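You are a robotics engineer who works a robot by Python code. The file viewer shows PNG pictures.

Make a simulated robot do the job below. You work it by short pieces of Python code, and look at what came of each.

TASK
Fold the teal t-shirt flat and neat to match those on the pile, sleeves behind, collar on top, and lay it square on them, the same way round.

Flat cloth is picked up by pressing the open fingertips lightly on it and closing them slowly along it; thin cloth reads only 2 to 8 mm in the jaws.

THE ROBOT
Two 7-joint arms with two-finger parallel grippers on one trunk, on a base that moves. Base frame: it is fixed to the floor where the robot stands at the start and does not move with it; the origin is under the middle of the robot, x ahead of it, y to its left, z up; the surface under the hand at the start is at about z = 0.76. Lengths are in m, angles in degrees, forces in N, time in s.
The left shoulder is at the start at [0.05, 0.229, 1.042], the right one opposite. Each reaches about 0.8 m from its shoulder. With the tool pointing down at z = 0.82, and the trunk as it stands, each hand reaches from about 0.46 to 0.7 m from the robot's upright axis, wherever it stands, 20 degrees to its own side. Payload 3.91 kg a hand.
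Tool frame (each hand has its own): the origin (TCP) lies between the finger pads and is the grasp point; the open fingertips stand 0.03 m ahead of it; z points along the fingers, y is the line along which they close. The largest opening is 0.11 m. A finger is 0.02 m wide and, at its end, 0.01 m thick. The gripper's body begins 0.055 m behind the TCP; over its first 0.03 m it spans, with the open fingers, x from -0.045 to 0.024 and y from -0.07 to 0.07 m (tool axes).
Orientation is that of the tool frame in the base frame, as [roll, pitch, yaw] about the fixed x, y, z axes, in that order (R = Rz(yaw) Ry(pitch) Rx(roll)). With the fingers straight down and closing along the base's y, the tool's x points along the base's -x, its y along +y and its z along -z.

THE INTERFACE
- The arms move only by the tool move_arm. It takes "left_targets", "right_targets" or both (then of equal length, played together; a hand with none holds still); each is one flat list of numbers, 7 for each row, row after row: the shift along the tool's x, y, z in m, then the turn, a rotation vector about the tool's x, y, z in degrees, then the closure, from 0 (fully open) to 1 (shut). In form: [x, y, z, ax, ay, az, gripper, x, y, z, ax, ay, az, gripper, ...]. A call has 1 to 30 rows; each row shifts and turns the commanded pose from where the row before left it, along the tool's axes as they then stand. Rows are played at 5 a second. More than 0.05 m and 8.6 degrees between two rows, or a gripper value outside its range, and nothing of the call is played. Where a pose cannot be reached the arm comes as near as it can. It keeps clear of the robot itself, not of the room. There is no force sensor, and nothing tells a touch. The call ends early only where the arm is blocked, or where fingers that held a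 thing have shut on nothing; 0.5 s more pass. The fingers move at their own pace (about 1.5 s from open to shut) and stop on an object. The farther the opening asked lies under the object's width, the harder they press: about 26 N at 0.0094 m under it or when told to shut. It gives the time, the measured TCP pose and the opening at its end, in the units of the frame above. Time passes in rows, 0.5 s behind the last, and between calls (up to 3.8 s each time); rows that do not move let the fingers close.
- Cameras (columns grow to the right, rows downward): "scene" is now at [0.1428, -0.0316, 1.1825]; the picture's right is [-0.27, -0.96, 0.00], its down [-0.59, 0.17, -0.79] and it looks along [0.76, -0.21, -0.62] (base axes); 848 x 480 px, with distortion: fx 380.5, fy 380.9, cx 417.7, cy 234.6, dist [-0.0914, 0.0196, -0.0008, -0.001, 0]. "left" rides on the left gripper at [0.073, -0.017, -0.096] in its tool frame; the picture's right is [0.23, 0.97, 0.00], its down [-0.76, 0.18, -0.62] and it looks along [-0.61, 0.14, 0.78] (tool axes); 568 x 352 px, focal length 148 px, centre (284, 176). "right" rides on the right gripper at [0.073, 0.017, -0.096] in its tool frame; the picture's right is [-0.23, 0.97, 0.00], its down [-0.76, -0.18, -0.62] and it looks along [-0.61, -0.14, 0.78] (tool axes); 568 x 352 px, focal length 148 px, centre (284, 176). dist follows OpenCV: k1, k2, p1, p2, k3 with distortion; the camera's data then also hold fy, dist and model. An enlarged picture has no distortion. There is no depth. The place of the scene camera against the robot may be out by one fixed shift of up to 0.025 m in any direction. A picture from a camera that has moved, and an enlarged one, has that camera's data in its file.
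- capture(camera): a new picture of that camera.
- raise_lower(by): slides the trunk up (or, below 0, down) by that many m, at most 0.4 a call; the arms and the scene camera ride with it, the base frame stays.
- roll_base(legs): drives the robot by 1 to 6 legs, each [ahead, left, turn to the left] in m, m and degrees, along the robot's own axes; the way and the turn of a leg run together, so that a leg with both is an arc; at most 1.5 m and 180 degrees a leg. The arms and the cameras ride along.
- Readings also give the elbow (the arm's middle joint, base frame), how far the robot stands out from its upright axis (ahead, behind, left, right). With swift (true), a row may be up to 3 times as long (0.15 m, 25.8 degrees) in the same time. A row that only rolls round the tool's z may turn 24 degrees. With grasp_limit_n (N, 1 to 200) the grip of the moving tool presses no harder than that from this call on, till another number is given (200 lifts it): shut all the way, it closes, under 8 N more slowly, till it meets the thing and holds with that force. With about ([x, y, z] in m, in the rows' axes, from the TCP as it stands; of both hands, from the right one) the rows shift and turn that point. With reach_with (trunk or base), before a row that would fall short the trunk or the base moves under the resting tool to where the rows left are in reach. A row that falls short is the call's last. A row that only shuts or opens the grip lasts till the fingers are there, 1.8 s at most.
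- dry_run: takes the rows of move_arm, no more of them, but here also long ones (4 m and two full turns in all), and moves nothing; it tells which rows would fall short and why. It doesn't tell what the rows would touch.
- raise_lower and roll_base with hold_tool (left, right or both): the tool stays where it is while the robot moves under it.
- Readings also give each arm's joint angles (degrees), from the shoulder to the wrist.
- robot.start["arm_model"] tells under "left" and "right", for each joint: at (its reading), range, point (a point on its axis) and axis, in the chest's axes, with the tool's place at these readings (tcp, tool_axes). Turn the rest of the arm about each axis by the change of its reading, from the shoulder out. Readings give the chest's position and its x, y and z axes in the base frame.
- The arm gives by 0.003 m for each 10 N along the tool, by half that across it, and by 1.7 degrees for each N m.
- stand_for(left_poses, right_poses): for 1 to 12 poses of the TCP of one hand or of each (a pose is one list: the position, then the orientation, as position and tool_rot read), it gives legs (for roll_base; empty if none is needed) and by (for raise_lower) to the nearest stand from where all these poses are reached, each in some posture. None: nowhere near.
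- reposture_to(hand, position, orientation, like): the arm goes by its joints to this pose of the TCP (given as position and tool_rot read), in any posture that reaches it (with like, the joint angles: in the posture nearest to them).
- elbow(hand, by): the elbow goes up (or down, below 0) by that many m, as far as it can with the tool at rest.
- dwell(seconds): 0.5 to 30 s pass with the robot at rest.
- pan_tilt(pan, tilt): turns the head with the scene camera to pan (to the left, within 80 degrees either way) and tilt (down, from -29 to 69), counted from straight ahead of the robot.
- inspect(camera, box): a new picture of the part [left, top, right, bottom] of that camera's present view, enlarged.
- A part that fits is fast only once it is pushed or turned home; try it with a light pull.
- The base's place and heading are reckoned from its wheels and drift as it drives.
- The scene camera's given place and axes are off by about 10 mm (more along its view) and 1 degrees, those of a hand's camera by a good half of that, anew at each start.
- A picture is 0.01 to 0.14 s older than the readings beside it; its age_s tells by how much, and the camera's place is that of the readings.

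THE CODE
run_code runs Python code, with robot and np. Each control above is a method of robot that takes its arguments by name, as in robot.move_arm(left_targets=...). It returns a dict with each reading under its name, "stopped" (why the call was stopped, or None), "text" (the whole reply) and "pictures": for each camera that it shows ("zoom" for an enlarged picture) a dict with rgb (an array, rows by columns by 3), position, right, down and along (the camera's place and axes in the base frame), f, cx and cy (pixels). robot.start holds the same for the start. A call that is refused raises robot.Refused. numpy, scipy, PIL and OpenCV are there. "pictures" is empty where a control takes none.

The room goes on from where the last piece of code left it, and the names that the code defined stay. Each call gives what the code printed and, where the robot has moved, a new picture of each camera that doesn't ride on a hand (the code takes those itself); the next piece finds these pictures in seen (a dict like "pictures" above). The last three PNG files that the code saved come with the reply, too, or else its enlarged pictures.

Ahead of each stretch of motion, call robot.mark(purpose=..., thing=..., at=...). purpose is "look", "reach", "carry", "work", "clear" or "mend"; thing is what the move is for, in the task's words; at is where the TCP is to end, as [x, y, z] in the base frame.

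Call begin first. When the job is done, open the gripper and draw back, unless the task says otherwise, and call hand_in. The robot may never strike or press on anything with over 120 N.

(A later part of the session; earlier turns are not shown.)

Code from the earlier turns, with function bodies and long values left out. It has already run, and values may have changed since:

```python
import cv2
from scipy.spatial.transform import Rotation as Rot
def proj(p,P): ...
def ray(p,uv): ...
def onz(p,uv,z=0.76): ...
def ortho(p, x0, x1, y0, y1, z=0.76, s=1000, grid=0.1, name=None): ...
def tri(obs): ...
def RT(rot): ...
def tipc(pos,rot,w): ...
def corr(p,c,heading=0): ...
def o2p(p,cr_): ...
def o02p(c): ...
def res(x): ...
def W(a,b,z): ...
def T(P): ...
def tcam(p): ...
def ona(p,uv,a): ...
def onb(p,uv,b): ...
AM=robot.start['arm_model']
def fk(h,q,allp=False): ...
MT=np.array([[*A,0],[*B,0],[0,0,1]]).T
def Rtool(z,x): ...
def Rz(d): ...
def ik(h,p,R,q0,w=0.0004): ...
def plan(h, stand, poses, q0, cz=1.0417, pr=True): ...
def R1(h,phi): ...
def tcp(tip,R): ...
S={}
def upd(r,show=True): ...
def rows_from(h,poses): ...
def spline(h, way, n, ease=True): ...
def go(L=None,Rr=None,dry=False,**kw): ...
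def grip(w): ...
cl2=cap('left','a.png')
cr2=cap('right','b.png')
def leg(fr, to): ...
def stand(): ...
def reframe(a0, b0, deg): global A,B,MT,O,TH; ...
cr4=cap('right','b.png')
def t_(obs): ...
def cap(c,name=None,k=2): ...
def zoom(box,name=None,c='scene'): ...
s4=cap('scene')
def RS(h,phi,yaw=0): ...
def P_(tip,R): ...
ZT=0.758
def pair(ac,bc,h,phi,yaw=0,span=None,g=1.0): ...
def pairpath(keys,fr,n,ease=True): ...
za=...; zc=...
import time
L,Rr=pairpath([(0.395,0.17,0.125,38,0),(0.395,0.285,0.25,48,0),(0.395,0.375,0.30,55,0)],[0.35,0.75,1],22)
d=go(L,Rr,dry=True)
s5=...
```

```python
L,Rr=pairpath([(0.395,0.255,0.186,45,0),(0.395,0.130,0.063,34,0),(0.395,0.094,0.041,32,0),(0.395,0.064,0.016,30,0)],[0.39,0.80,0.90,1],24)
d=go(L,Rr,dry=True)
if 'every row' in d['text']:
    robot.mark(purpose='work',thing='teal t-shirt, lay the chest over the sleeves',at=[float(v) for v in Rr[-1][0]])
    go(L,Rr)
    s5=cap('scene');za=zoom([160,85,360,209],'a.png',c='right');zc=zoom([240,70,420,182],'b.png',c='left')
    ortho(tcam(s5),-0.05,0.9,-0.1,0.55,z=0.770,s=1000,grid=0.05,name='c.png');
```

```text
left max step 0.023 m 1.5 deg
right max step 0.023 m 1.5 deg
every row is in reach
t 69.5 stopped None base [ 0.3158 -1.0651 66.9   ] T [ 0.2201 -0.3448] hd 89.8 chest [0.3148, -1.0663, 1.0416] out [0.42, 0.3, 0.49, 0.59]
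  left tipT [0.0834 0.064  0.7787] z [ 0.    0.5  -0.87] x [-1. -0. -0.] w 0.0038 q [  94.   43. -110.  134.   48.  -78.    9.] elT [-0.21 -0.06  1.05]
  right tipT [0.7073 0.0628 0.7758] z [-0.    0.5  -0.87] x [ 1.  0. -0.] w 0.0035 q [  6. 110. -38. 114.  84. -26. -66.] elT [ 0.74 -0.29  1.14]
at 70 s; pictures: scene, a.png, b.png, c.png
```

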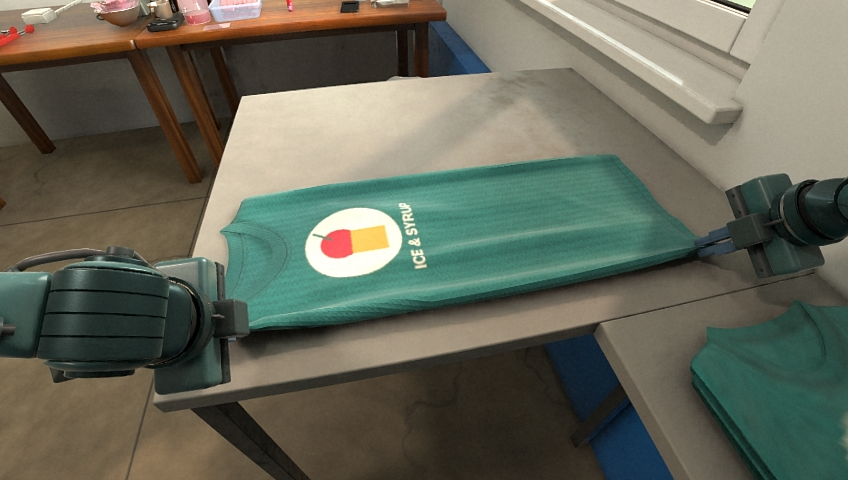

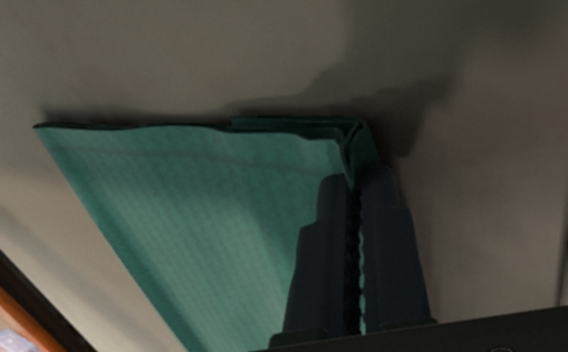

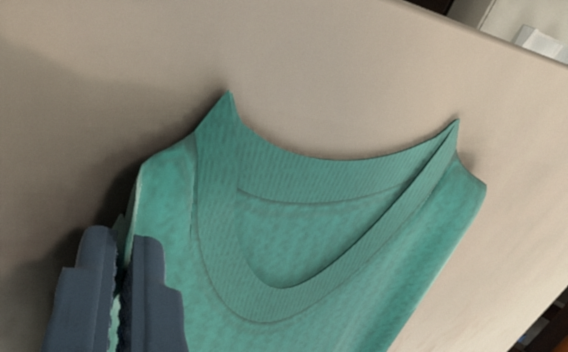

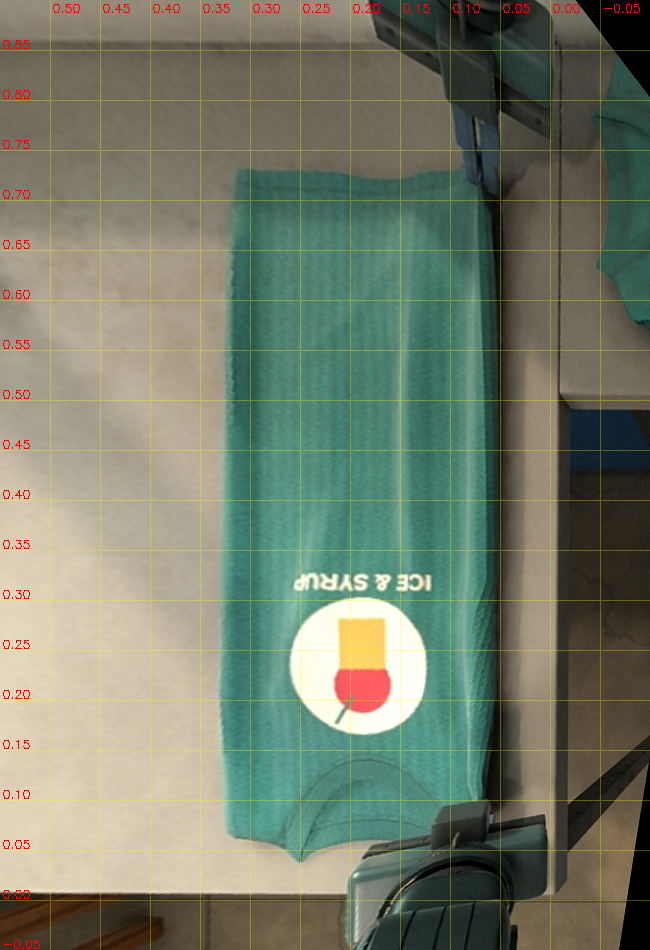

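```python
def release(h,n_open,back,up,n,w1=0.028,w2=0.05):
    p,R=S[h]['p'],S[h]['R']
    out=[(p,R,grip(w1))]
    tmp=S[h]['g'];S[h]['g']=grip(w1)
    out+=spline(h,[(0.4,p-R[:,2]*back,R,grip(w1)),(1,p-R[:,2]*back+np.array([0,0,up]),R,grip(w2))],n)
    S[h]['g']=tmp
    return out
L=release('left',1,0.045,0.10,9);Rr=release('right',1,0.045,0.10,9)
d=go(L,Rr,dry=True)
if 'every row' in d['text']:
    robot.mark(purpose='clear',thing='teal t-shirt',at=[float(v) for v in Rr[-1][0]])
    go(L,Rr)
    s6=cap('scene');cr6=cap('right','a.png');cl6=cap('left','b.png')
    ortho(tcam(s6),-0.05,0.9,-0.1,0.55,z=0.770,s=1000,grid=0.05,name='c.png');
```

```text
left max step 0.022 m 0.0 deg
right max step 0.022 m 0.0 deg
every row is in reach
t 72.8 stopped None base [ 0.3158 -1.0651 66.9   ] T [ 0.2201 -0.3448] hd 89.8 chest [0.3148, -1.0664, 1.042] out [0.42, 0.3, 0.5, 0.59]
  left tipT [0.0832 0.0418 0.9184] z [-0.01  0.5  -0.86] x [-1.   -0.01  0.  ] w 0.0508 q [112.  45. -95. 138.  77. -87.   4.] elT [-0.22 -0.08  1.13]
  right tipT [0.7071 0.0404 0.9151] z [ 0.    0.5  -0.87] x [1. 0. 0.] w 0.0504 q [ 25. 126. -38. 118. 113. -40. -84.] elT [ 0.71 -0.35  1.2 ]
at 73 s; pictures: scene, a.png, b.png, c.png
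```

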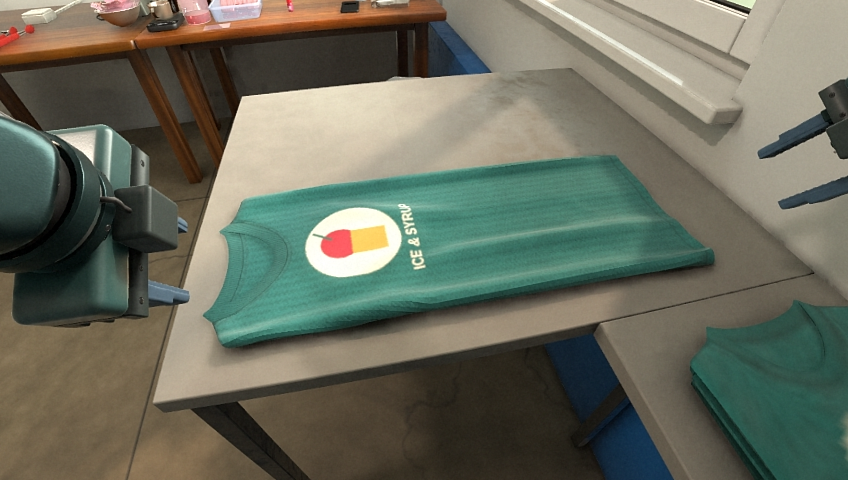

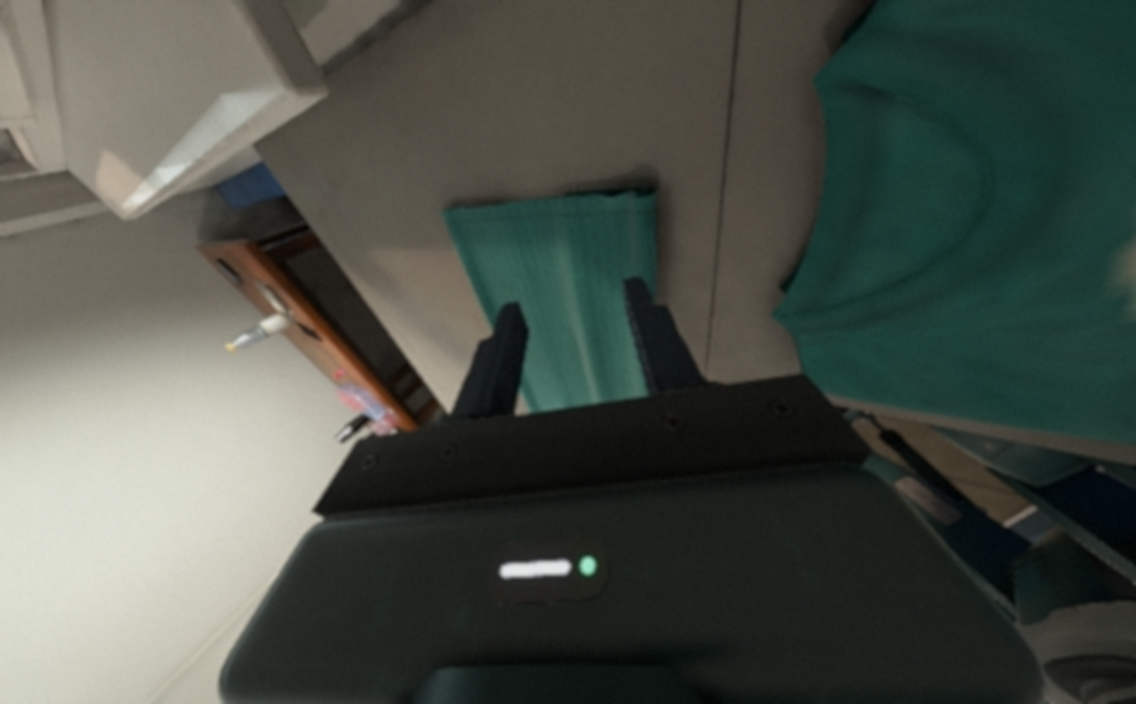

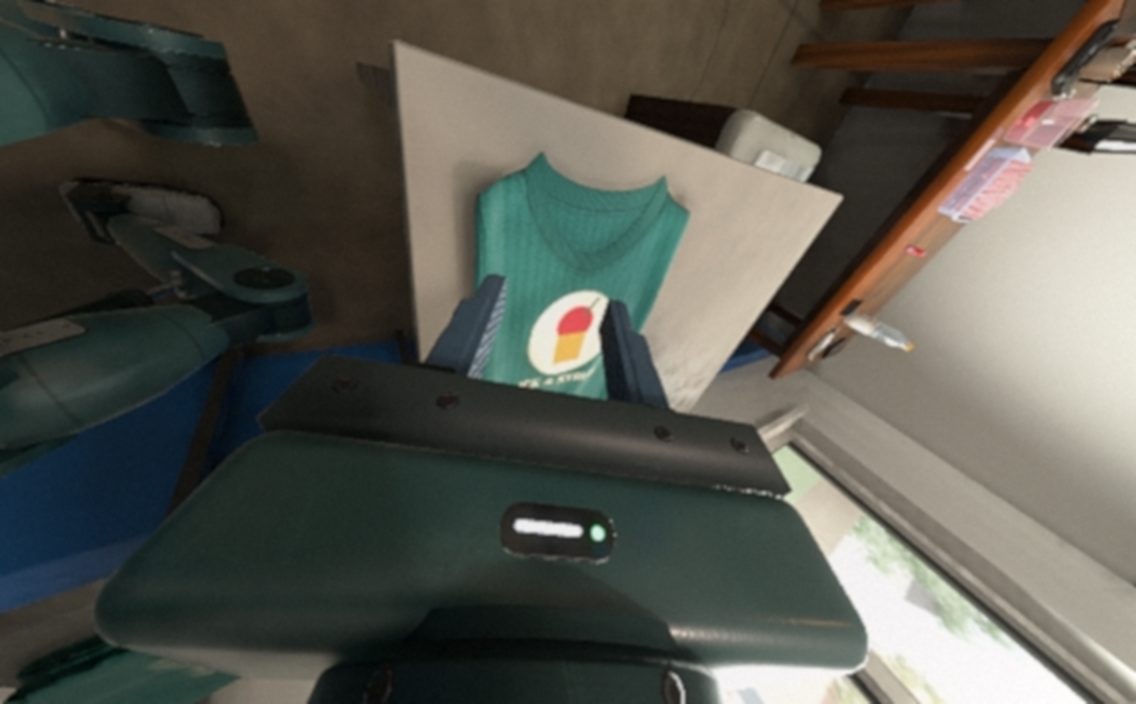

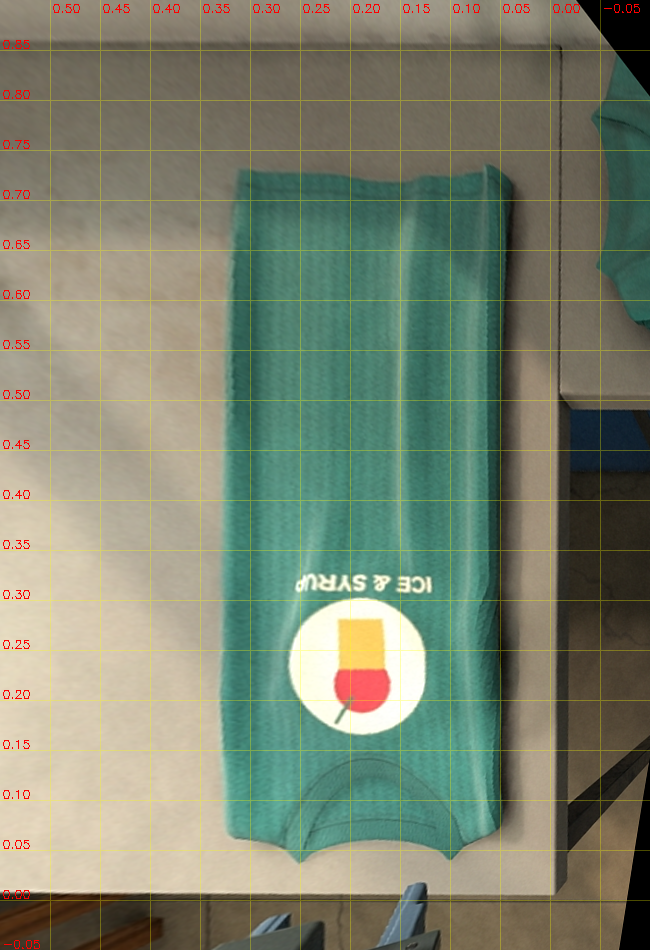

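```python
def segd(p1,q1,p2,q2):
    t=np.linspace(0,1,25)[:,None];a=p1+(q1-p1)*t;b=p2+(q2-p2)*t
    return np.min(np.linalg.norm(a[:,None]-b[None],axis=2))
def R2(yaw,phi,lean=0):
    # yaw: direction near->far grip in the table frame; phi: fingers lean toward the collar side; lean: wrist toward the robot
    d=np.array([np.cos(np.radians(yaw)),np.sin(np.radians(yaw)),0]);c=np.array([-d[1],d[0],0])
    R=Rtool([0,0,-1],-d)
    R=Rot.from_rotvec(-c*np.radians(lean)).as_matrix()@R
    return Rot.from_rotvec(d*np.radians(phi)).as_matrix()@R
print(R2(90,30,0)[:,2],R2(0,30,0)[:,2],R2(0,0,15)[:,2])
def pair2T(c,h,yaw,phi,span,leanN=0,leanF=0):
    d=np.array([np.cos(np.radians(yaw)),np.sin(np.radians(yaw))]);c=np.array(c)
    RN,RF=R2(yaw,phi,leanN),R2(yaw,phi,leanF)
    return (tcp((*(c-d*span/2),ZT+h),RN),RN),(tcp((*(c+d*span/2),ZT+h),RF),RF)
def check(stand_,keys,qL,qR,cz=1.0417):
    for k in keys:
        n,f=pair2T(*k)
        (qL,eL,elL),=plan('left',stand_,[n],qL,cz,False);(qR,eR,elR),=plan('right',stand_,[f],qR,cz,False)
        PL,_,pl=fk('left',qL,True);PR,_,pr=fk('right',qR,True)
        print(k[:4],'err %.3f %.3f'%(eL,eR),'fore-fore %.3f fore-hand %.3f %.3f'%(segd(pl[3],pl[5],pr[3],pr[5]),segd(pl[5],PL,pr[3],pr[5]),segd(pr[5],PR,pl[3],pl[5])),qL.round(),qR.round(),'elR',elR.round(2),'elL',elL.round(2))
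    return qL,qR
sp=0.20
qL,qR=check(stand(),[((0.397,0.188),0.1,90,0,sp),((0.397,0.188),0.0,90,0,sp),((0.33,0.16),0.15,90,10,sp),((0.25,0.10),0.3,90,25,sp),((0.25,0.06),0.41,90,35,sp)],[100,20,-80,90,100,-90,70],[-20,120,10,60,110,-80,10])
print()
check((0.27,-0.33,20),[((0.66,-0.1),0.41,10,35,sp),((0.704,-0.06),0.38,0,40,sp,8,8),((0.704,-0.22),0.21,0,35,sp,8,8),((0.704,-0.38),0.05,0,30,sp,8,8)],qL,qR);
```

```text
[-0.5    0.    -0.866] [ 0.     0.5   -0.866] [ 0.2588  0.     -0.9659]
((0.397, 0.188), 0.1, 90, 0) err 0.000 0.072 fore-fore 0.108 fore-hand 0.108 0.128 [ 95. -19. -90.  55.  95. -91.  75.] [-66. 147.  58.  77. 113. -64.  36.] elR [ 0.6  -0.05  1.14] elL [ 0.11 -0.01  1.07]
((0.397, 0.188), 0.0, 90, 0) err 0.000 0.097 fore-fore 0.116 fore-hand 0.116 0.118 [ 85. -20. -97.  54.  90. -83.  75.] [-66. 147.  44.  84. 115. -46.  37.] elR [ 0.61 -0.05  1.14] elL [ 0.12 -0.01  1.02]
((0.33, 0.16), 0.15, 90, 10) err 0.000 0.063 fore-fore 0.121 fore-hand 0.121 0.141 [ 102.  -12.  -89.   70.  100. -103.   82.] [-66. 147.  66.  80. 118. -66.  40.] elR [ 0.6  -0.05  1.14] elL [ 0.07 -0.    1.11]
((0.25, 0.1), 0.3, 90, 25) err 0.000 0.054 fore-fore 0.150 fore-hand 0.150 0.161 [ 131.   -7.  -96.   76.  128. -115.   80.] [-66. 147.  89.  81. 124. -75.  52.] elR [ 0.6  -0.05  1.15] elL [ 0.05 -0.06  1.24]
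((0.25, 0.06), 0.41, 90, 35) err 0.016 0.042 fore-fore 0.167 fore-hand 0.167 0.181 [ 170.  -23. -132.   64.  164. -115.   45.] [-56. 147.  90.  76. 137. -78.  53.] elR [ 0.6  -0.07  1.19] elL [ 0.13 -0.23  1.31]

((0.66, -0.1), 0.41, 10, 35) err 0.000 0.100 fore-fore 0.189 fore-hand 0.189 0.187 [ 170.   -4. -134.   83.  147. -108.   33.] [-59. 147.  90.  87. 128. -57.  69.] elR [ 0.66 -0.59  1.18] elL [ 0.31 -0.11  1.34]
((0.704, -0.06), 0.38, 0, 40) err 0.000 0.097 fore-fore 0.212 fore-hand 0.212 0.211 [ 169.    3. -135.   96.  131.  -90.   27.] [-63. 147.  90.  90. 110. -48.  83.] elR [ 0.68 -0.59  1.16] elL [ 0.3  -0.07  1.34]
((0.704, -0.22), 0.21, 0, 35) err 0.000 0.000 fore-fore 0.188 fore-hand 0.188 0.200 [ 152.  -16. -119.   98.  132.  -82.   60.] [-65. 139.  75.  97. 110. -54.  76.] elR [ 0.67 -0.63  1.14] elL [ 0.41 -0.14  1.3 ]
((0.704, -0.38), 0.05, 0, 30) err 0.041 0.000 fore-fore 0.205 fore-hand 0.205 0.214 [  80.  -23.  -90.   87.   70. -115.   84.] [-66. 117.  52. 110. 104. -41.  59.] elR [ 0.62 -0.73  1.09] elL [ 0.54 -0.14  0.99]
at 73 s; pictures: none, as the robot has not moved
```

```python
def rod(ax,t):
    K=np.array([[0,-ax[2],ax[1]],[ax[2],0,-ax[0]],[-ax[1],ax[0],0]]);return np.eye(3)+np.sin(t)*K+(1-np.cos(t))*K@K
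MM={h:dict(P=np.array(AM[h]['point']),X=np.array(AM[h]['axis'])/np.linalg.norm(AM[h]['axis'],axis=1)[:,None],at=np.array(AM[h]['at']),rg=np.array(AM[h]['range']),tcp=np.array(AM[h]['tcp']),Rt=np.array(AM[h]['tool_axes']).T) for h in('left','right')}
def fk2(h,q):
    m=MM[h];R=np.eye(3);t=np.zeros(3);pts=np.zeros((7,3));axs=np.zeros((7,3));dq=np.radians(q-m['at'])
    for i in range(7):
        p=m['P'][i];pts[i]=R@p+t;axs[i]=R@m['X'][i];Ri=rod(m['X'][i],dq[i]);t=R@(p-Ri@p)+t;R=R@Ri
    return R@m['tcp']+t,R@m['Rt'],pts,axs
def ik2(h,p,R,q0,it=60,mg=4):
    rg=MM[h]['rg'];q=np.clip(np.array(q0,float),rg[:,0]+mg,rg[:,1]-mg)
    for k in range(it):
        P,Rt,pts,axs=fk2(h,q);E=R@Rt.T
        e=np.r_[p-P,0.2*cv2.Rodrigues(E)[0].ravel()];en=np.linalg.norm(e)
        if en<3e-4: break
        J=np.vstack([np.cross(axs,P-pts).T,0.2*axs.T]);free=np.ones(7,bool)
        for _ in range(3):
            Jf=J*free;dq=np.degrees(Jf.T@np.linalg.solve(Jf@Jf.T+4e-4*np.eye(6),e))
            bad=((q+dq<rg[:,0]+mg)&(q<=rg[:,0]+mg+1e-6))|((q+dq>rg[:,1]-mg)&(q>=rg[:,1]-mg-1e-6))
            if not (bad&free).any(): break
            free&=~bad
        s=np.abs(dq).max()
        q=np.clip(q+dq*min(1,15/(s+1e-9)),rg[:,0]+mg,rg[:,1]-mg)
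    return q,en
SEEDS=[[100,20,-80,90,100,-90,70],[130,0,-110,90,120,-80,60],[70,10,-70,80,70,-90,60]]
def solve(h,stand_,pose,cz,q0=None):
    Rr=Rz(stand_[2]);p=Rr.T@(pose[0]-[stand_[0],stand_[1],cz]);R=Rr.T@pose[1];best=None
    for s in ([q0] if q0 is not None else [])+SEEDS:
        q,e=ik2(h,p,R,s)
        if best is None or e<best[1]: best=(q,e)
        if e<1e-3: break
    return best
def check(stand_,keys,cz=1.0417,pr=True,qL=None,qR=None):
    worst=0;cl=1
    for k in keys:
        n,f=pair2T(*k);qL,eL=solve('left',stand_,n,cz,qL);qR,eR=solve('right',stand_,f,cz,qR)
        PL,_,pl,_=fk2('left',qL);PR,_,pr_,_=fk2('right',qR)
        c=min(segd(pl[3],pl[5],pr_[3],pr_[5]),segd(pl[5],PL,pr_[3],pr_[5]),segd(pr_[5],PR,pl[3],pl[5]));worst=max(worst,eL,eR);cl=min(cl,c)
        Rr=Rz(stand_[2]);o=np.array([stand_[0],stand_[1],cz])
        if pr: print(k[:4],'err %.3f %.3f clr %.3f'%(eL,eR,c),qL.round(),qR.round(),'elR',(Rr@pr_[3]+o).round(2),'elL',(Rr@pl[3]+o).round(2))
    return worst,cl
pick=[((0.397,0.188),0.1,90,0,sp),((0.397,0.188),0.0,90,0,sp),((0.33,0.16),0.15,90,10,sp),((0.25,0.10),0.3,90,20,sp),((0.25,0.06),0.41,90,25,sp)]
check(stand(),pick);print()
check((0.27,-0.29,90),pick,cz=1.14);print()
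for cz in (1.0417,1.14,1.2):
  for st_ in [(0.27,-0.33,20),(0.27,-0.40,20),(0.27,-0.40,10),(0.27,-0.35,5),(0.28,-0.45,15),(0.28,-0.45,25)]:
    for ph in (20,35):
        place=[((0.704,-0.06),0.39,0,ph,sp,8,8),((0.704,-0.22),0.22,0,ph,sp,8,8),((0.704,-0.38),0.055,0,ph,sp,8,8)]
        print(cz,st_,ph,np.round(check(st_,place,cz,False),3))
```

```text
((0.397, 0.188), 0.1, 90, 0) err 0.000 0.000 clr 0.074 [ 95. -19. -90.  56.  95. -91.  75.] [ 93.  14. -90.  40.  91. -93.  25.] elR [0.51 0.01 1.06] elL [ 0.11 -0.01  1.07]
((0.397, 0.188), 0.0, 90, 0) err 0.001 0.000 clr 0.076 [ 81. -19. -90.  55.  81. -87.  75.] [ 84.  14. -92.  38.  89. -84.  25.] elR [0.5  0.01 1.01] elL [ 0.11 -0.01  0.99]
((0.33, 0.16), 0.15, 90, 10) err 0.000 0.000 clr 0.106 [  96.  -12.  -81.   70.   91. -109.   82.] [ 96.  17. -83.  51.  97. -94.  36.] elR [0.52 0.01 1.07] elL [0.08 0.   1.08]
((0.25, 0.1), 0.3, 90, 20) err 0.000 0.000 clr 0.144 [ 132.   -4.  -95.   78.  129. -111.   80.] [ 107.   14.  -74.   56.  107. -101.   50.] elR [ 0.5  -0.    1.14] elL [ 0.03 -0.06  1.24]
((0.25, 0.06), 0.41, 90, 25) err 0.013 0.000 clr 0.160 [ 166.  -14. -123.   67.  160. -111.   54.] [ 117.   12.  -68.   50.  113. -108.   53.] elR [ 0.5  -0.02  1.19] elL [ 0.08 -0.21  1.33]

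((0.397, 0.188), 0.1, 90, 0) err 0.000 0.000 clr 0.128 [ 87.  -7. -98.  82.  88. -82.  89.] [ 85.  20. -93.  63.  88. -84.  43.] elR [0.59 0.06 1.11] elL [0.1  0.06 1.12]
((0.397, 0.188), 0.0, 90, 0) err 0.000 0.000 clr 0.125 [  77.  -10. -106.   74.   81.  -74.   87.] [ 75.  16. -96.  54.  84. -74.  40.] elR [0.57 0.05 1.06] elL [0.11 0.05 1.07]
((0.33, 0.16), 0.15, 90, 10) err 0.000 0.000 clr 0.147 [ 94.  -2. -96.  94.  94. -93.  96.] [ 87.  21. -87.  72.  93. -83.  51.] elR [0.59 0.06 1.12] elL [0.07 0.07 1.16]
((0.25, 0.1), 0.3, 90, 20) err 0.000 0.000 clr 0.177 [ 110.    6.  -84.  108.  116. -111.  104.] [ 97.  18. -77.  81. 103. -88.  66.] elR [0.58 0.06 1.18] elL [0.03 0.05 1.25]
((0.25, 0.06), 0.41, 90, 25) err 0.000 0.000 clr 0.185 [ 139.    3.  -90.   99.  140. -111.   94.] [105.  19. -69.  82. 111. -94.  71.] elR [0.58 0.05 1.23] elL [ 0.04 -0.03  1.37]

1.0417 (0.27, -0.33, 20) 20 [0.032 0.155]
1.0417 (0.27, -0.33, 20) 35 [0.071 0.182]
1.0417 (0.27, -0.4, 20) 20 [0.047 0.167]
1.0417 (0.27, -0.4, 20) 35 [0.021 0.162]
1.0417 (0.27, -0.4, 10) 20 [0.079 0.174]
1.0417 (0.27, -0.4, 10) 35 [0.044 0.17 ]
1.0417 (0.27, -0.35, 5) 20 [0.068 0.168]
1.0417 (0.27, -0.35, 5) 35 [0.034 0.163]
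1.0417 (0.28, -0.45, 15) 20 [0.088 0.183]
1.0417 (0.28, -0.45, 15) 35 [0.052 0.176]
1.0417 (0.28, -0.45, 25) 20 [0.056 0.173]
1.0417 (0.28, -0.45, 25) 35 [0.02  0.169]
1.14 (0.27, -0.33, 20) 20 [0.026 0.181]
1.14 (0.27, -0.33, 20) 35 [0.066 0.191]
1.14 (0.27, -0.4, 20) 20 [0.02 0.17]
1.14 (0.27, -0.4, 20) 35 [0.019 0.182]
1.14 (0.27, -0.4, 10) 20 [0.056 0.176]
1.14 (0.27, -0.4, 10) 35 [0.021 0.171]
1.14 (0.27, -0.35, 5) 20 [0.045 0.172]
1.14 (0.27, -0.35, 5) 35 [0.011 0.165]
1.14 (0.28, -0.45, 15) 20 [0.066 0.185]
1.14 (0.28, -0.45, 15) 35 [0.029 0.178]
1.14 (0.28, -0.45, 25) 20 [0.029 0.175]
1.14 (0.28, -0.45, 25) 35 [0.003 0.181]
1.2 (0.27, -0.33, 20) 20 [0.023 0.187]
1.2 (0.27, -0.33, 20) 35 [0.06  0.191]
1.2 (0.27, -0.4, 20) 20 [0.008 0.171]
1.2 (0.27, -0.4, 20) 35 [0.016 0.187]
1.2 (0.27, -0.4, 10) 20 [0.047 0.178]
1.2 (0.27, -0.4, 10) 35 [0.012 0.172]
1.2 (0.27, -0.35, 5) 20 [0.035 0.174]
1.2 (0.27, -0.35, 5) 35 [0.001 0.166]
1.2 (0.28, -0.45, 15) 20 [0.056 0.183]
1.2 (0.28, -0.45, 15) 35 [0.02  0.178]
1.2 (0.28, -0.45, 25) 20 [0.017 0.176]
1.2 (0.28, -0.45, 25) 35 [0.    0.188]
at 73 s; pictures: none, as the robot has not moved
```

```python
print('right knee',tri([(cl2,(421/2,275/2)),(cr2,(698/2,270/2))]))
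# outline of the right leg on the plane y=-0.15 and of the body at y=0 (start frame = robot frame then)
def ony(p,uv,y):
    d=ray(p,np.array(uv)/2);t=(y-p['position'][1])/d[:,1];return (p['position']+d*t[:,None]).round(3)
print('right leg front',ony(cr2,[(698,280),(760,300),(820,320),(880,330),(930,350),(885,440)],-0.15))
print('right leg back',ony(cr2,[(780,255),(900,262),(1000,268),(1075,300),(1105,360)],-0.2))
print('pelvis front',ony(cr2,[(872,385),(900,480)],-0.02))
res_=[]
for cz in (1.14,1.2):
  for a_ in (0.27,0.30):
    for b_ in (-0.36,-0.41,-0.46):
      for hd in (-5,5,15,25):
        place=[((0.704,-0.06),0.39,0,40,sp,8,12),((0.704,-0.22),0.22,0,42,sp,8,12),((0.704,-0.375),0.055,0,48,sp,8,12)]
        e,c=check((a_,b_,hd),place,cz,False)
        if e<0.012: print(cz,a_,b_,hd,'%.3f %.3f'%(e,c))
```

```text
right knee (array([ 0.2098, -0.1542,  0.4062]), [array([-0.7, -0.1]), array([-0.8, -0. ])])
right leg front [[ 0.219 -0.15   0.447]
 [ 0.145 -0.15   0.568]
 [ 0.093 -0.15   0.656]
 [ 0.038 -0.15   0.702]
 [ 0.016 -0.15   0.756]
 [ 0.16  -0.15   0.878]]
right leg back [[ 0.084 -0.2    0.501]
 [-0.044 -0.2    0.604]
 [-0.121 -0.2    0.668]
 [-0.112 -0.2    0.757]
 [-0.037 -0.2    0.848]]
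pelvis front [[-0.    -0.02   0.701]
 [ 0.083 -0.02   0.866]]
1.2 0.3 -0.46 15 0.005 0.172
at 73 s; pictures: none, as the robot has not moved
```

```python
def ok(stand_,k,cz):
    e,c=check(stand_,[k],cz,False);return e<0.002 and c>0.13
for cz in (1.16,):
  for a_ in (0.27,0.31):
    for b_ in (-0.36,-0.41,-0.46):
      for hd in (-5,10,25):
        st_=(a_,b_,hd)
        s_=[ph for ph in (10,25,40,55) if ok(st_,((0.704,-0.06),0.39,0,ph,sp,5,12),cz)]
        e_=[ph for ph in (25,35,45,55) if ok(st_,((0.704,-0.375),0.055,0,ph,sp,5,12),cz)]
        print(cz,st_,'start',s_,'end',e_)
```

```text
1.16 (0.27, -0.36, -5) start [] end [25]
1.16 (0.27, -0.36, 10) start [40, 55] end [25]
1.16 (0.27, -0.36, 25) start [10, 25, 40, 55] end []
1.16 (0.27, -0.41, -5) start [] end [25, 35]
1.16 (0.27, -0.41, 10) start [55] end [25, 35]
1.16 (0.27, -0.41, 25) start [25, 40, 55] end [25]
1.16 (0.27, -0.46, -5) start [] end [25, 35, 45]
1.16 (0.27, -0.46, 10) start [] end [25, 35, 45]
1.16 (0.27, -0.46, 25) start [40, 55] end [25, 35]
1.16 (0.31, -0.36, -5) start [55] end [25, 35, 45]
1.16 (0.31, -0.36, 10) start [25, 40, 55] end [25]
1.16 (0.31, -0.36, 25) start [10, 25, 40, 55] end []
1.16 (0.31, -0.41, -5) start [] end [25, 35, 45, 55]
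1.16 (0.31, -0.41, 10) start [40, 55] end [25, 35]
1.16 (0.31, -0.41, 25) start [25, 40, 55] end [25]
1.16 (0.31, -0.46, -5) start [] end [25, 35, 45, 55]
1.16 (0.31, -0.46, 10) start [55] end [25, 35, 45]
1.16 (0.31, -0.46, 25) start [40, 55] end [25, 35]
at 73 s; pictures: none, as the robot has not moved
```

```python
sp=0.195;MID=0.397;BC=0.187
pick=[((MID,BC),0.1,90,0,sp),((MID,BC),0.0,90,0,sp),((0.31,0.18),0.13,90,15,sp),((0.22,0.16),0.28,90,30,sp),((0.20,0.12),0.43,90,40,sp)]
PS=(0.27,-0.27,90)
check(PS,pick,cz=1.16);print()
check((0.30,-0.43,12),[((0.704,-0.06),0.39,0,50,sp,5,12),((0.704,-0.22),0.22,0,45,sp,5,12),((0.704,-0.375),0.055,0,38,sp,5,12)],cz=1.16);print()
s_=stand();off=np.array([s_[0]-PS[0],s_[1]-PS[1]])
nH,fH=pair2T(np.array([MID,BC])+off,0.09,90,0,sp+0.02)
qRt,e=solve('right',s_,fH,1.042,[95,22,-88,75,92,-90,50]);print(qRt.round(),e)
o=np.array([s_[0],s_[1],1.042]);Rr_=Rz(s_[2])
for t in np.linspace(0,1,11):
    q=S['right']['q']*(1-t)+qRt*t;P,Rt,pts,_=fk2('right',q)
    print('%.1f'%t,'tip',(Rr_@(P+0.03*Rt[:,2])+o).round(3),'cam',(Rr_@(P+Rt@[0.073,0.017,-0.096])+o).round(3),'wrist',(Rr_@pts[5]+o).round(2),'elbow',(Rr_@pts[3]+o).round(2))
def toB(pose): return W(*pose[0]),MT@pose[1]
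pf,Rf=toB(fH);pn,Rn=toB(nH)
go(spline('left',[(1,pn,Rn,grip(0.06))],20),spline('right',[(1,pf,Rf,grip(0.06))],20),dry=True);
```

```text
((0.397, 0.187), 0.1, 90, 0) err 0.000 0.000 clr 0.137 [  85.   -7. -100.   84.   86.  -81.   93.] [ 83.  23. -94.  71.  86. -82.  48.] elR [0.6  0.07 1.12] elL [0.1  0.08 1.13]
((0.397, 0.187), 0.0, 90, 0) err 0.000 0.000 clr 0.135 [  75.  -10. -108.   76.   79.  -72.   90.] [ 74.  19. -97.  61.  82. -72.  44.] elR [0.58 0.07 1.07] elL [0.11 0.07 1.08]
((0.31, 0.18), 0.13, 90, 15) err 0.000 0.000 clr 0.144 [  91.   -2. -102.   93.   92.  -93.   95.] [ 81.  20. -87.  72.  92. -76.  50.] elR [0.59 0.07 1.12] elL [0.07 0.09 1.16]
((0.22, 0.16), 0.28, 90, 30) err 0.000 0.000 clr 0.159 [ 111.    5.  -97.  103.  112. -111.   96.] [ 89.  16. -76.  74. 101. -78.  58.] elR [0.57 0.08 1.16] elL [0.03 0.07 1.27]
((0.2, 0.12), 0.43, 90, 40) err 0.000 0.000 clr 0.173 [ 152.   -1. -112.   97.  142. -111.   74.] [ 99.  16. -66.  76. 110. -81.  66.] elR [0.57 0.08 1.22] elL [ 0.06 -0.07  1.43]

((0.704, -0.06), 0.39, 0, 50) err 0.000 0.000 clr 0.161 [ 147.   37. -125.  125.   97. -111.   53.] [ 98. -12. -75.  52.  86. -54.  83.] elR [ 0.67 -0.5   1.21] elL [0.41 0.   1.37]
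((0.704, -0.22), 0.22, 0, 45) err 0.000 0.000 clr 0.166 [ 122.    4. -122.  120.  103.  -96.   89.] [ 83.  20. -86.  92.  73. -46.  93.] elR [ 0.7  -0.67  1.12] elL [ 0.56 -0.14  1.32]
((0.704, -0.375), 0.055, 0, 38) err 0.000 0.000 clr 0.159 [  87.  -19. -121.   90.   87.  -98.   97.] [ 69.  41. -96. 100.  67. -35.  81.] elR [ 0.66 -0.78  1.07] elL [ 0.61 -0.25  1.14]

[ 93.  22. -90.  69.  92. -92.  46.] 0.00011072983635341236
0.0 tip [0.709 0.04  0.915] cam [ 0.781 -0.037  1.016] wrist [ 0.71 -0.07  1.11] elbow [ 0.71 -0.35  1.2 ]
0.1 tip [0.711 0.051 0.884] cam [ 0.786 -0.041  0.97 ] wrist [ 0.73 -0.06  1.08] elbow [ 0.74 -0.35  1.15]
0.2 tip [0.697 0.068 0.851] cam [ 0.772 -0.032  0.927] wrist [ 0.74 -0.03  1.04] elbow [ 0.75 -0.33  1.1 ]
0.3 tip [0.668 0.09  0.821] cam [ 0.742 -0.013  0.893] wrist [0.73 0.   1.01] elbow [ 0.76 -0.29  1.06]
0.4 tip [0.628 0.116 0.797] cam [0.7   0.013 0.872] wrist [0.71 0.04 0.99] elbow [ 0.76 -0.25  1.02]
0.5 tip [0.579 0.141 0.782] cam [0.649 0.043 0.866] wrist [0.67 0.09 0.98] elbow [ 0.74 -0.2   1.  ]
0.6 tip [0.527 0.164 0.778] cam [0.592 0.073 0.873] wrist [0.62 0.13 0.97] elbow [ 0.72 -0.15  0.99]
0.7 tip [0.475 0.183 0.782] cam [0.531 0.101 0.89 ] wrist [0.56 0.17 0.98] elbow [ 0.69 -0.1   0.99]
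0.8 tip [0.427 0.199 0.796] cam [0.465 0.124 0.916] wrist [0.49 0.2  1.01] elbow [ 0.65 -0.06  1.  ]
0.9 tip [0.384 0.211 0.818] cam [0.398 0.139 0.945] wrist [0.42 0.22 1.03] elbow [ 0.6  -0.02  1.03]
1.0 tip [0.347 0.22  0.848] cam [0.33  0.147 0.974] wrist [0.35 0.22 1.07] elbow [ 0.55 -0.    1.06]
left max step 0.018 m 6.1 deg
right max step 0.027 m 6.2 deg
right hand would fall short: row 16, 17, 18, 19, 20 (row 16: joint 1, 2 at its end (1 is at the shoulder); short by 0.017 m and 4.0 degrees; another posture of the arm reaches the last pose; with reach_with the robot looks for a place from which the rows are in reach)
at 73 s; pictures: scene
```

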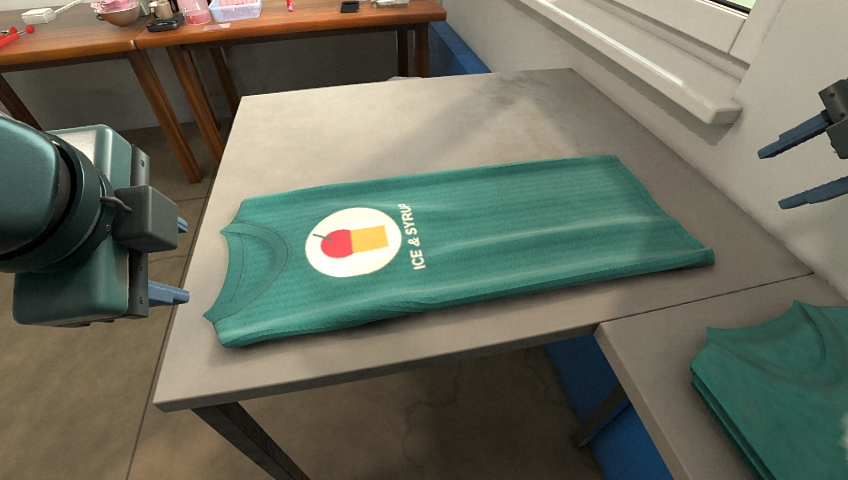

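```python
nH,fH=pair2T(np.array([MID,BC])+off,0.16,90,0,sp)
qRt,e=solve('right',s_,fH,1.162,[95,22,-88,75,92,-90,50]);print(qRt.round(),e)
pf,Rf=toB(fH)
robot.mark(purpose='reach',thing='teal t-shirt, half-way line',at=[float(v) for v in W(MID,BC+sp/2,0.95)])
upd(robot.raise_lower(by=0.12))
r=upd(robot.reposture_to(hand='right',position=[float(v) for v in pf],orientation=[float(v) for v in Rot.from_matrix(Rf).as_euler('xyz',degrees=True)],like=[float(v) for v in qRt]))
if not r['stopped']:
    lg=leg(stand(),PS);print(lg)
    r=upd(robot.roll_base(legs=[lg]));print(r['text'][-60:])
s7=cap('scene');cr7=cap('right','a.png');cl7=cap('left','b.png')
ortho(tcam(s7),-0.05,0.9,-0.3,0.55,z=0.770,s=1000,grid=0.05,name='c.png');
```

```text
[ 89.  24. -92.  72.  89. -87.  48.] 0.00025312061260110284
t 74.7 stopped None base [ 0.3158 -1.0651 66.9   ] T [ 0.2201 -0.3448] hd 89.8 chest [0.315, -1.0663, 1.1614] out [0.42, 0.3, 0.5, 0.59]
  left tipT [0.0832 0.0414 1.0366] z [-0.01  0.5  -0.86] x [-1.   -0.01  0.  ] w 0.0508 q [112.  45. -96. 138.  77. -87.   4.] elT [-0.22 -0.08  1.25]
  right tipT [0.7076 0.0405 1.0344] z [ 0.    0.5  -0.87] x [1. 0. 0.] w 0.0504 q [ 24. 126. -38. 118. 113. -39. -85.] elT [ 0.71 -0.35  1.32]
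t 78.7 stopped None base [ 0.3158 -1.0651 66.9   ] T [ 0.2201 -0.3448] hd 89.8 chest [0.3151, -1.0665, 1.1613] out [0.61, 0.3, 0.5, 0.4]
  left tipT [0.0835 0.0413 1.0379] z [-0.01  0.5  -0.86] x [-1.   -0.01  0.  ] w 0.0508 q [112.  45. -96. 138.  78. -87.   4.] elT [-0.22 -0.08  1.25]
  right tipT [0.3477 0.2093 0.9177] z [-0. -0. -1.] x [ 0. -1.  0.] w 0.0504 q [ 88.  24. -92.  72.  90. -87.  48.] elT [ 0.56 -0.01  1.15]
[0.0748357683921641, -0.04982916958772497, 0.18319334195882675]
t 80.1 stopped None base [ 0.3912 -1.0185 67.1   ] T [ 0.2714 -0.2725] hd 90.0 chest [0.3896, -1.0171, 1.1613] out [0.6, 0.3, 0.5, 0.41]
  left tipT [0.1325 0.1156 1.0379] z [-0.01  0.5  -0.87] x [-1.   -0.01  0.  ] w 0.0508 q [112.  45. -96. 138.  78. -87.   4.] elT [-0.17 -0.01  1.25]
  right tipT [0.3962 0.2844 0.9177] z [-0. -0. -1.] x [ 0.01 -1.    0.  ] w 0.0504 q [ 88.  24. -92.  72.  90. -87.  48.] elT [0.61 0.07 1.15]
.0003], [0.0004, 0.0002, 1.0]]
head pan, tilt: [-12.1, 44.9]
at 80 s; pictures: scene, a.png, b.png, c.png
```

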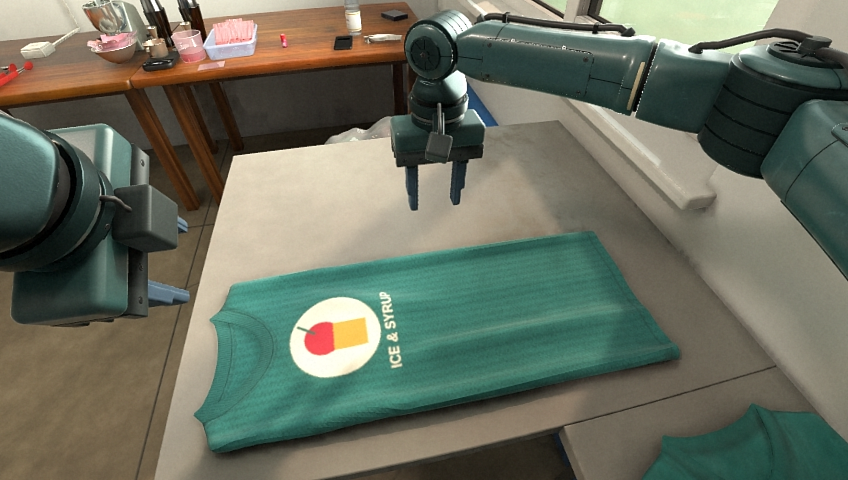

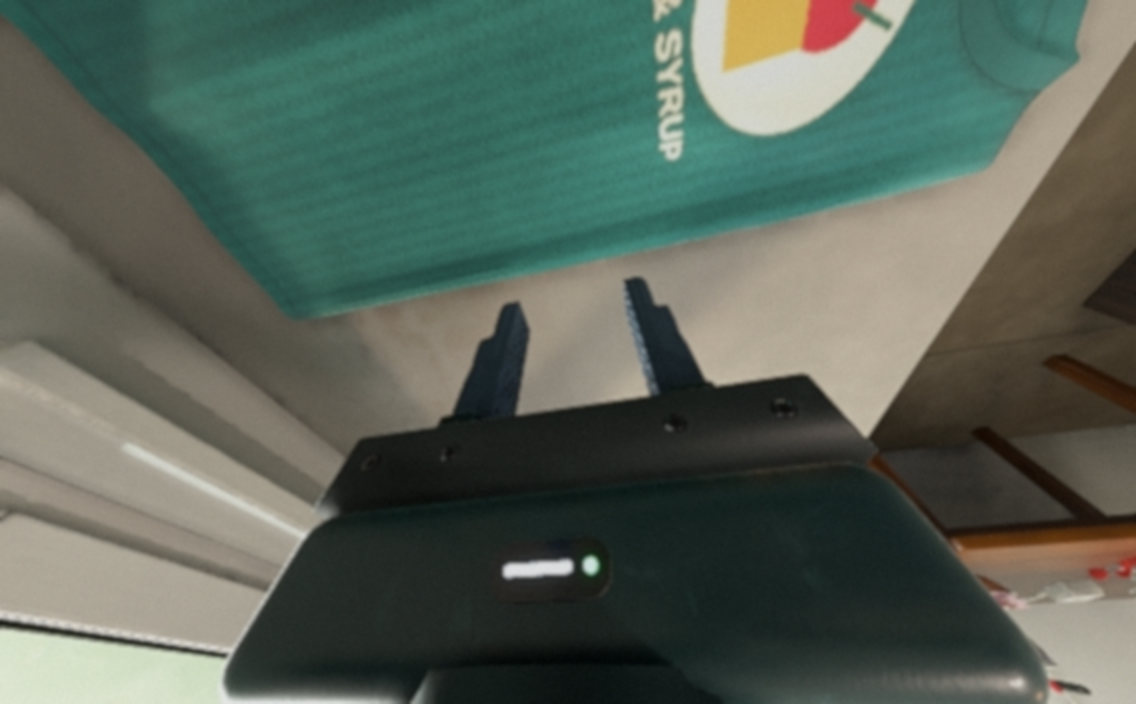

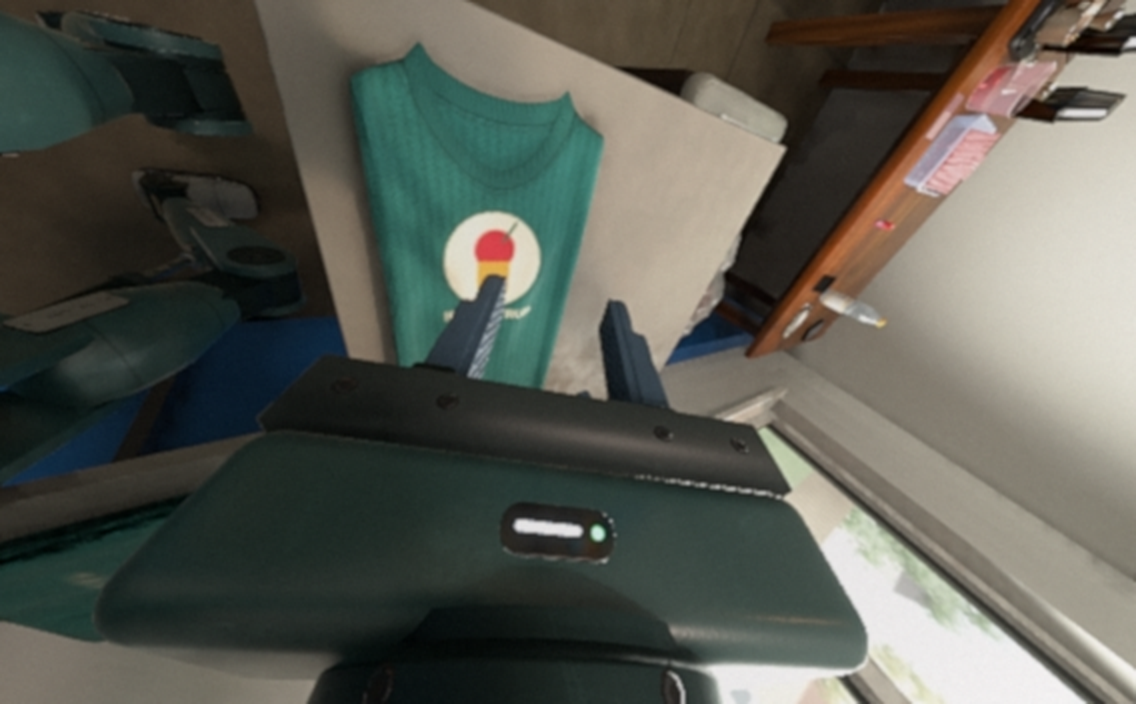

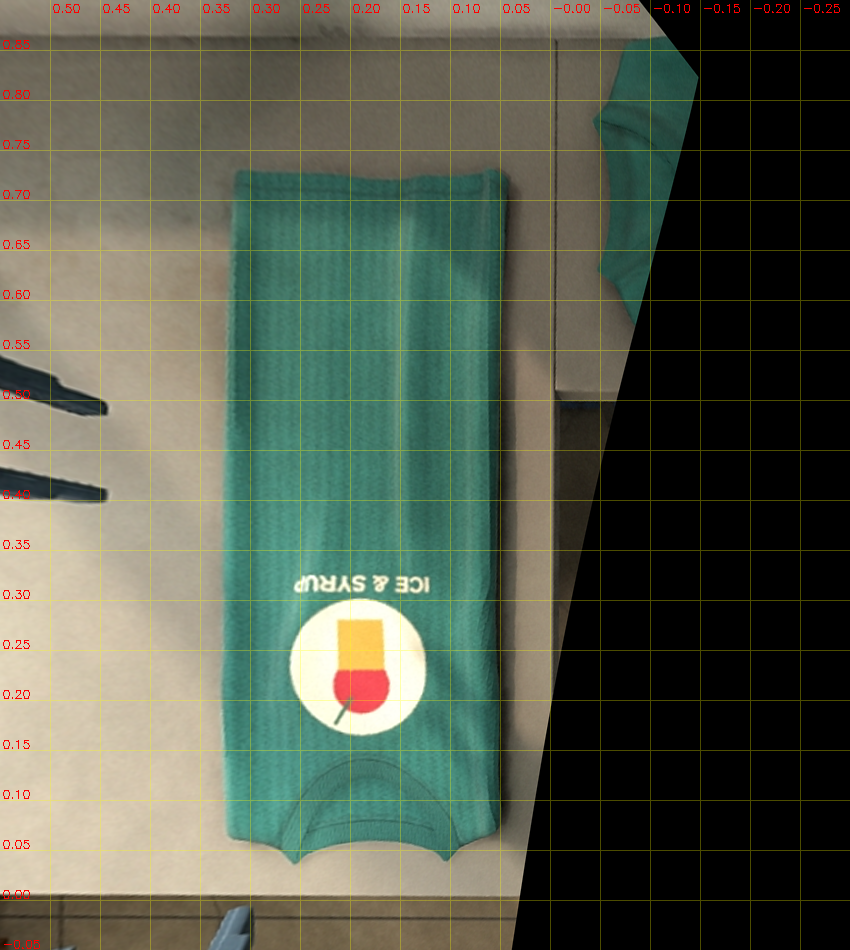

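```python
print('hem far corner',T(onz(cr7,[(289/2,318/2)],0.766)),'shoulder far',T(onz(cr7,[(990/2,166/2)],0.768)),'collar tip',T(onz(cr7,[(1078/2,62/2)],0.762)),'far edge',T(onz(cr7,[(640/2,254/2)],0.77)))
print('left cam collar tips',T(onz(cl7,np.array([(418,43),(568,92)])/2,0.762)))
BC=0.189;MID=0.396
def pairB(*k): 
    n,f=pair2T(*k);return toB(n),toB(f)
def path2(keys,fr,n,g=1.0,ease=True,dzl=0.004):
    ps=[pairB(*k) for k in keys]
    L=spline('left',[(f,p[0][0]+[0,0,dzl],p[0][1],g) for f,p in zip(fr,ps)],n,ease)
    Rr=spline('right',[(f,p[1][0],p[1][1],g) for f,p in zip(fr,ps)],n,ease)
    return L,Rr
(pn,Rn),(pf,Rf)=pairB((MID,BC),0.022,90,0,sp)
gw=grip(0.056)
L=spline('left',[(0.78,pn+[0,0,0.06],Rn,gw),(1,pn+[0,0,0.004],Rn,gw)],20)
Rr=spline('right',[(1,pf,Rf,gw)],20)
d=go(L,Rr,dry=True)
if 'every row' in d['text']:
    robot.mark(purpose='reach',thing='teal t-shirt, half-way line',at=[float(v) for v in pf])
    go(L,Rr)
    cr8=cap('right','a.png');cl8=cap('left','b.png')
```

```text
hem far corner [[0.7241 0.3207 0.766 ]] shoulder far [[0.0509 0.3166 0.768 ]] collar tip [[0.0247 0.2595 0.762 ]] far edge [[0.334  0.3288 0.77  ]]
left cam collar tips [[0.0391 0.1042 0.762 ]
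 [0.0362 0.2586 0.762 ]]
left max step 0.030 m 7.8 deg
right max step 0.009 m 0.0 deg
every row is in reach
t 85.0 stopped None base [ 0.3916 -1.0183 67.1   ] T [ 0.2716 -0.2721] hd 90.0 chest [0.3896, -1.0171, 1.1616] out [0.61, 0.3, 0.3, 0.38]
  left tipT [0.3964 0.0923 0.7845] z [ 0.01 -0.   -1.  ] x [-0. -1.  0.] w 0.057 q [  75.   -8. -103.   78.   77.  -77.   89.] elT [0.1  0.07 1.08]
  right tipT [0.3954 0.2864 0.7798] z [-0. -0. -1.] x [-0. -1.  0.] w 0.0563 q [ 76.  20. -96.  62.  83. -74.  44.] elT [0.58 0.07 1.08]
at 85 s; pictures: scene, a.png, b.png
```

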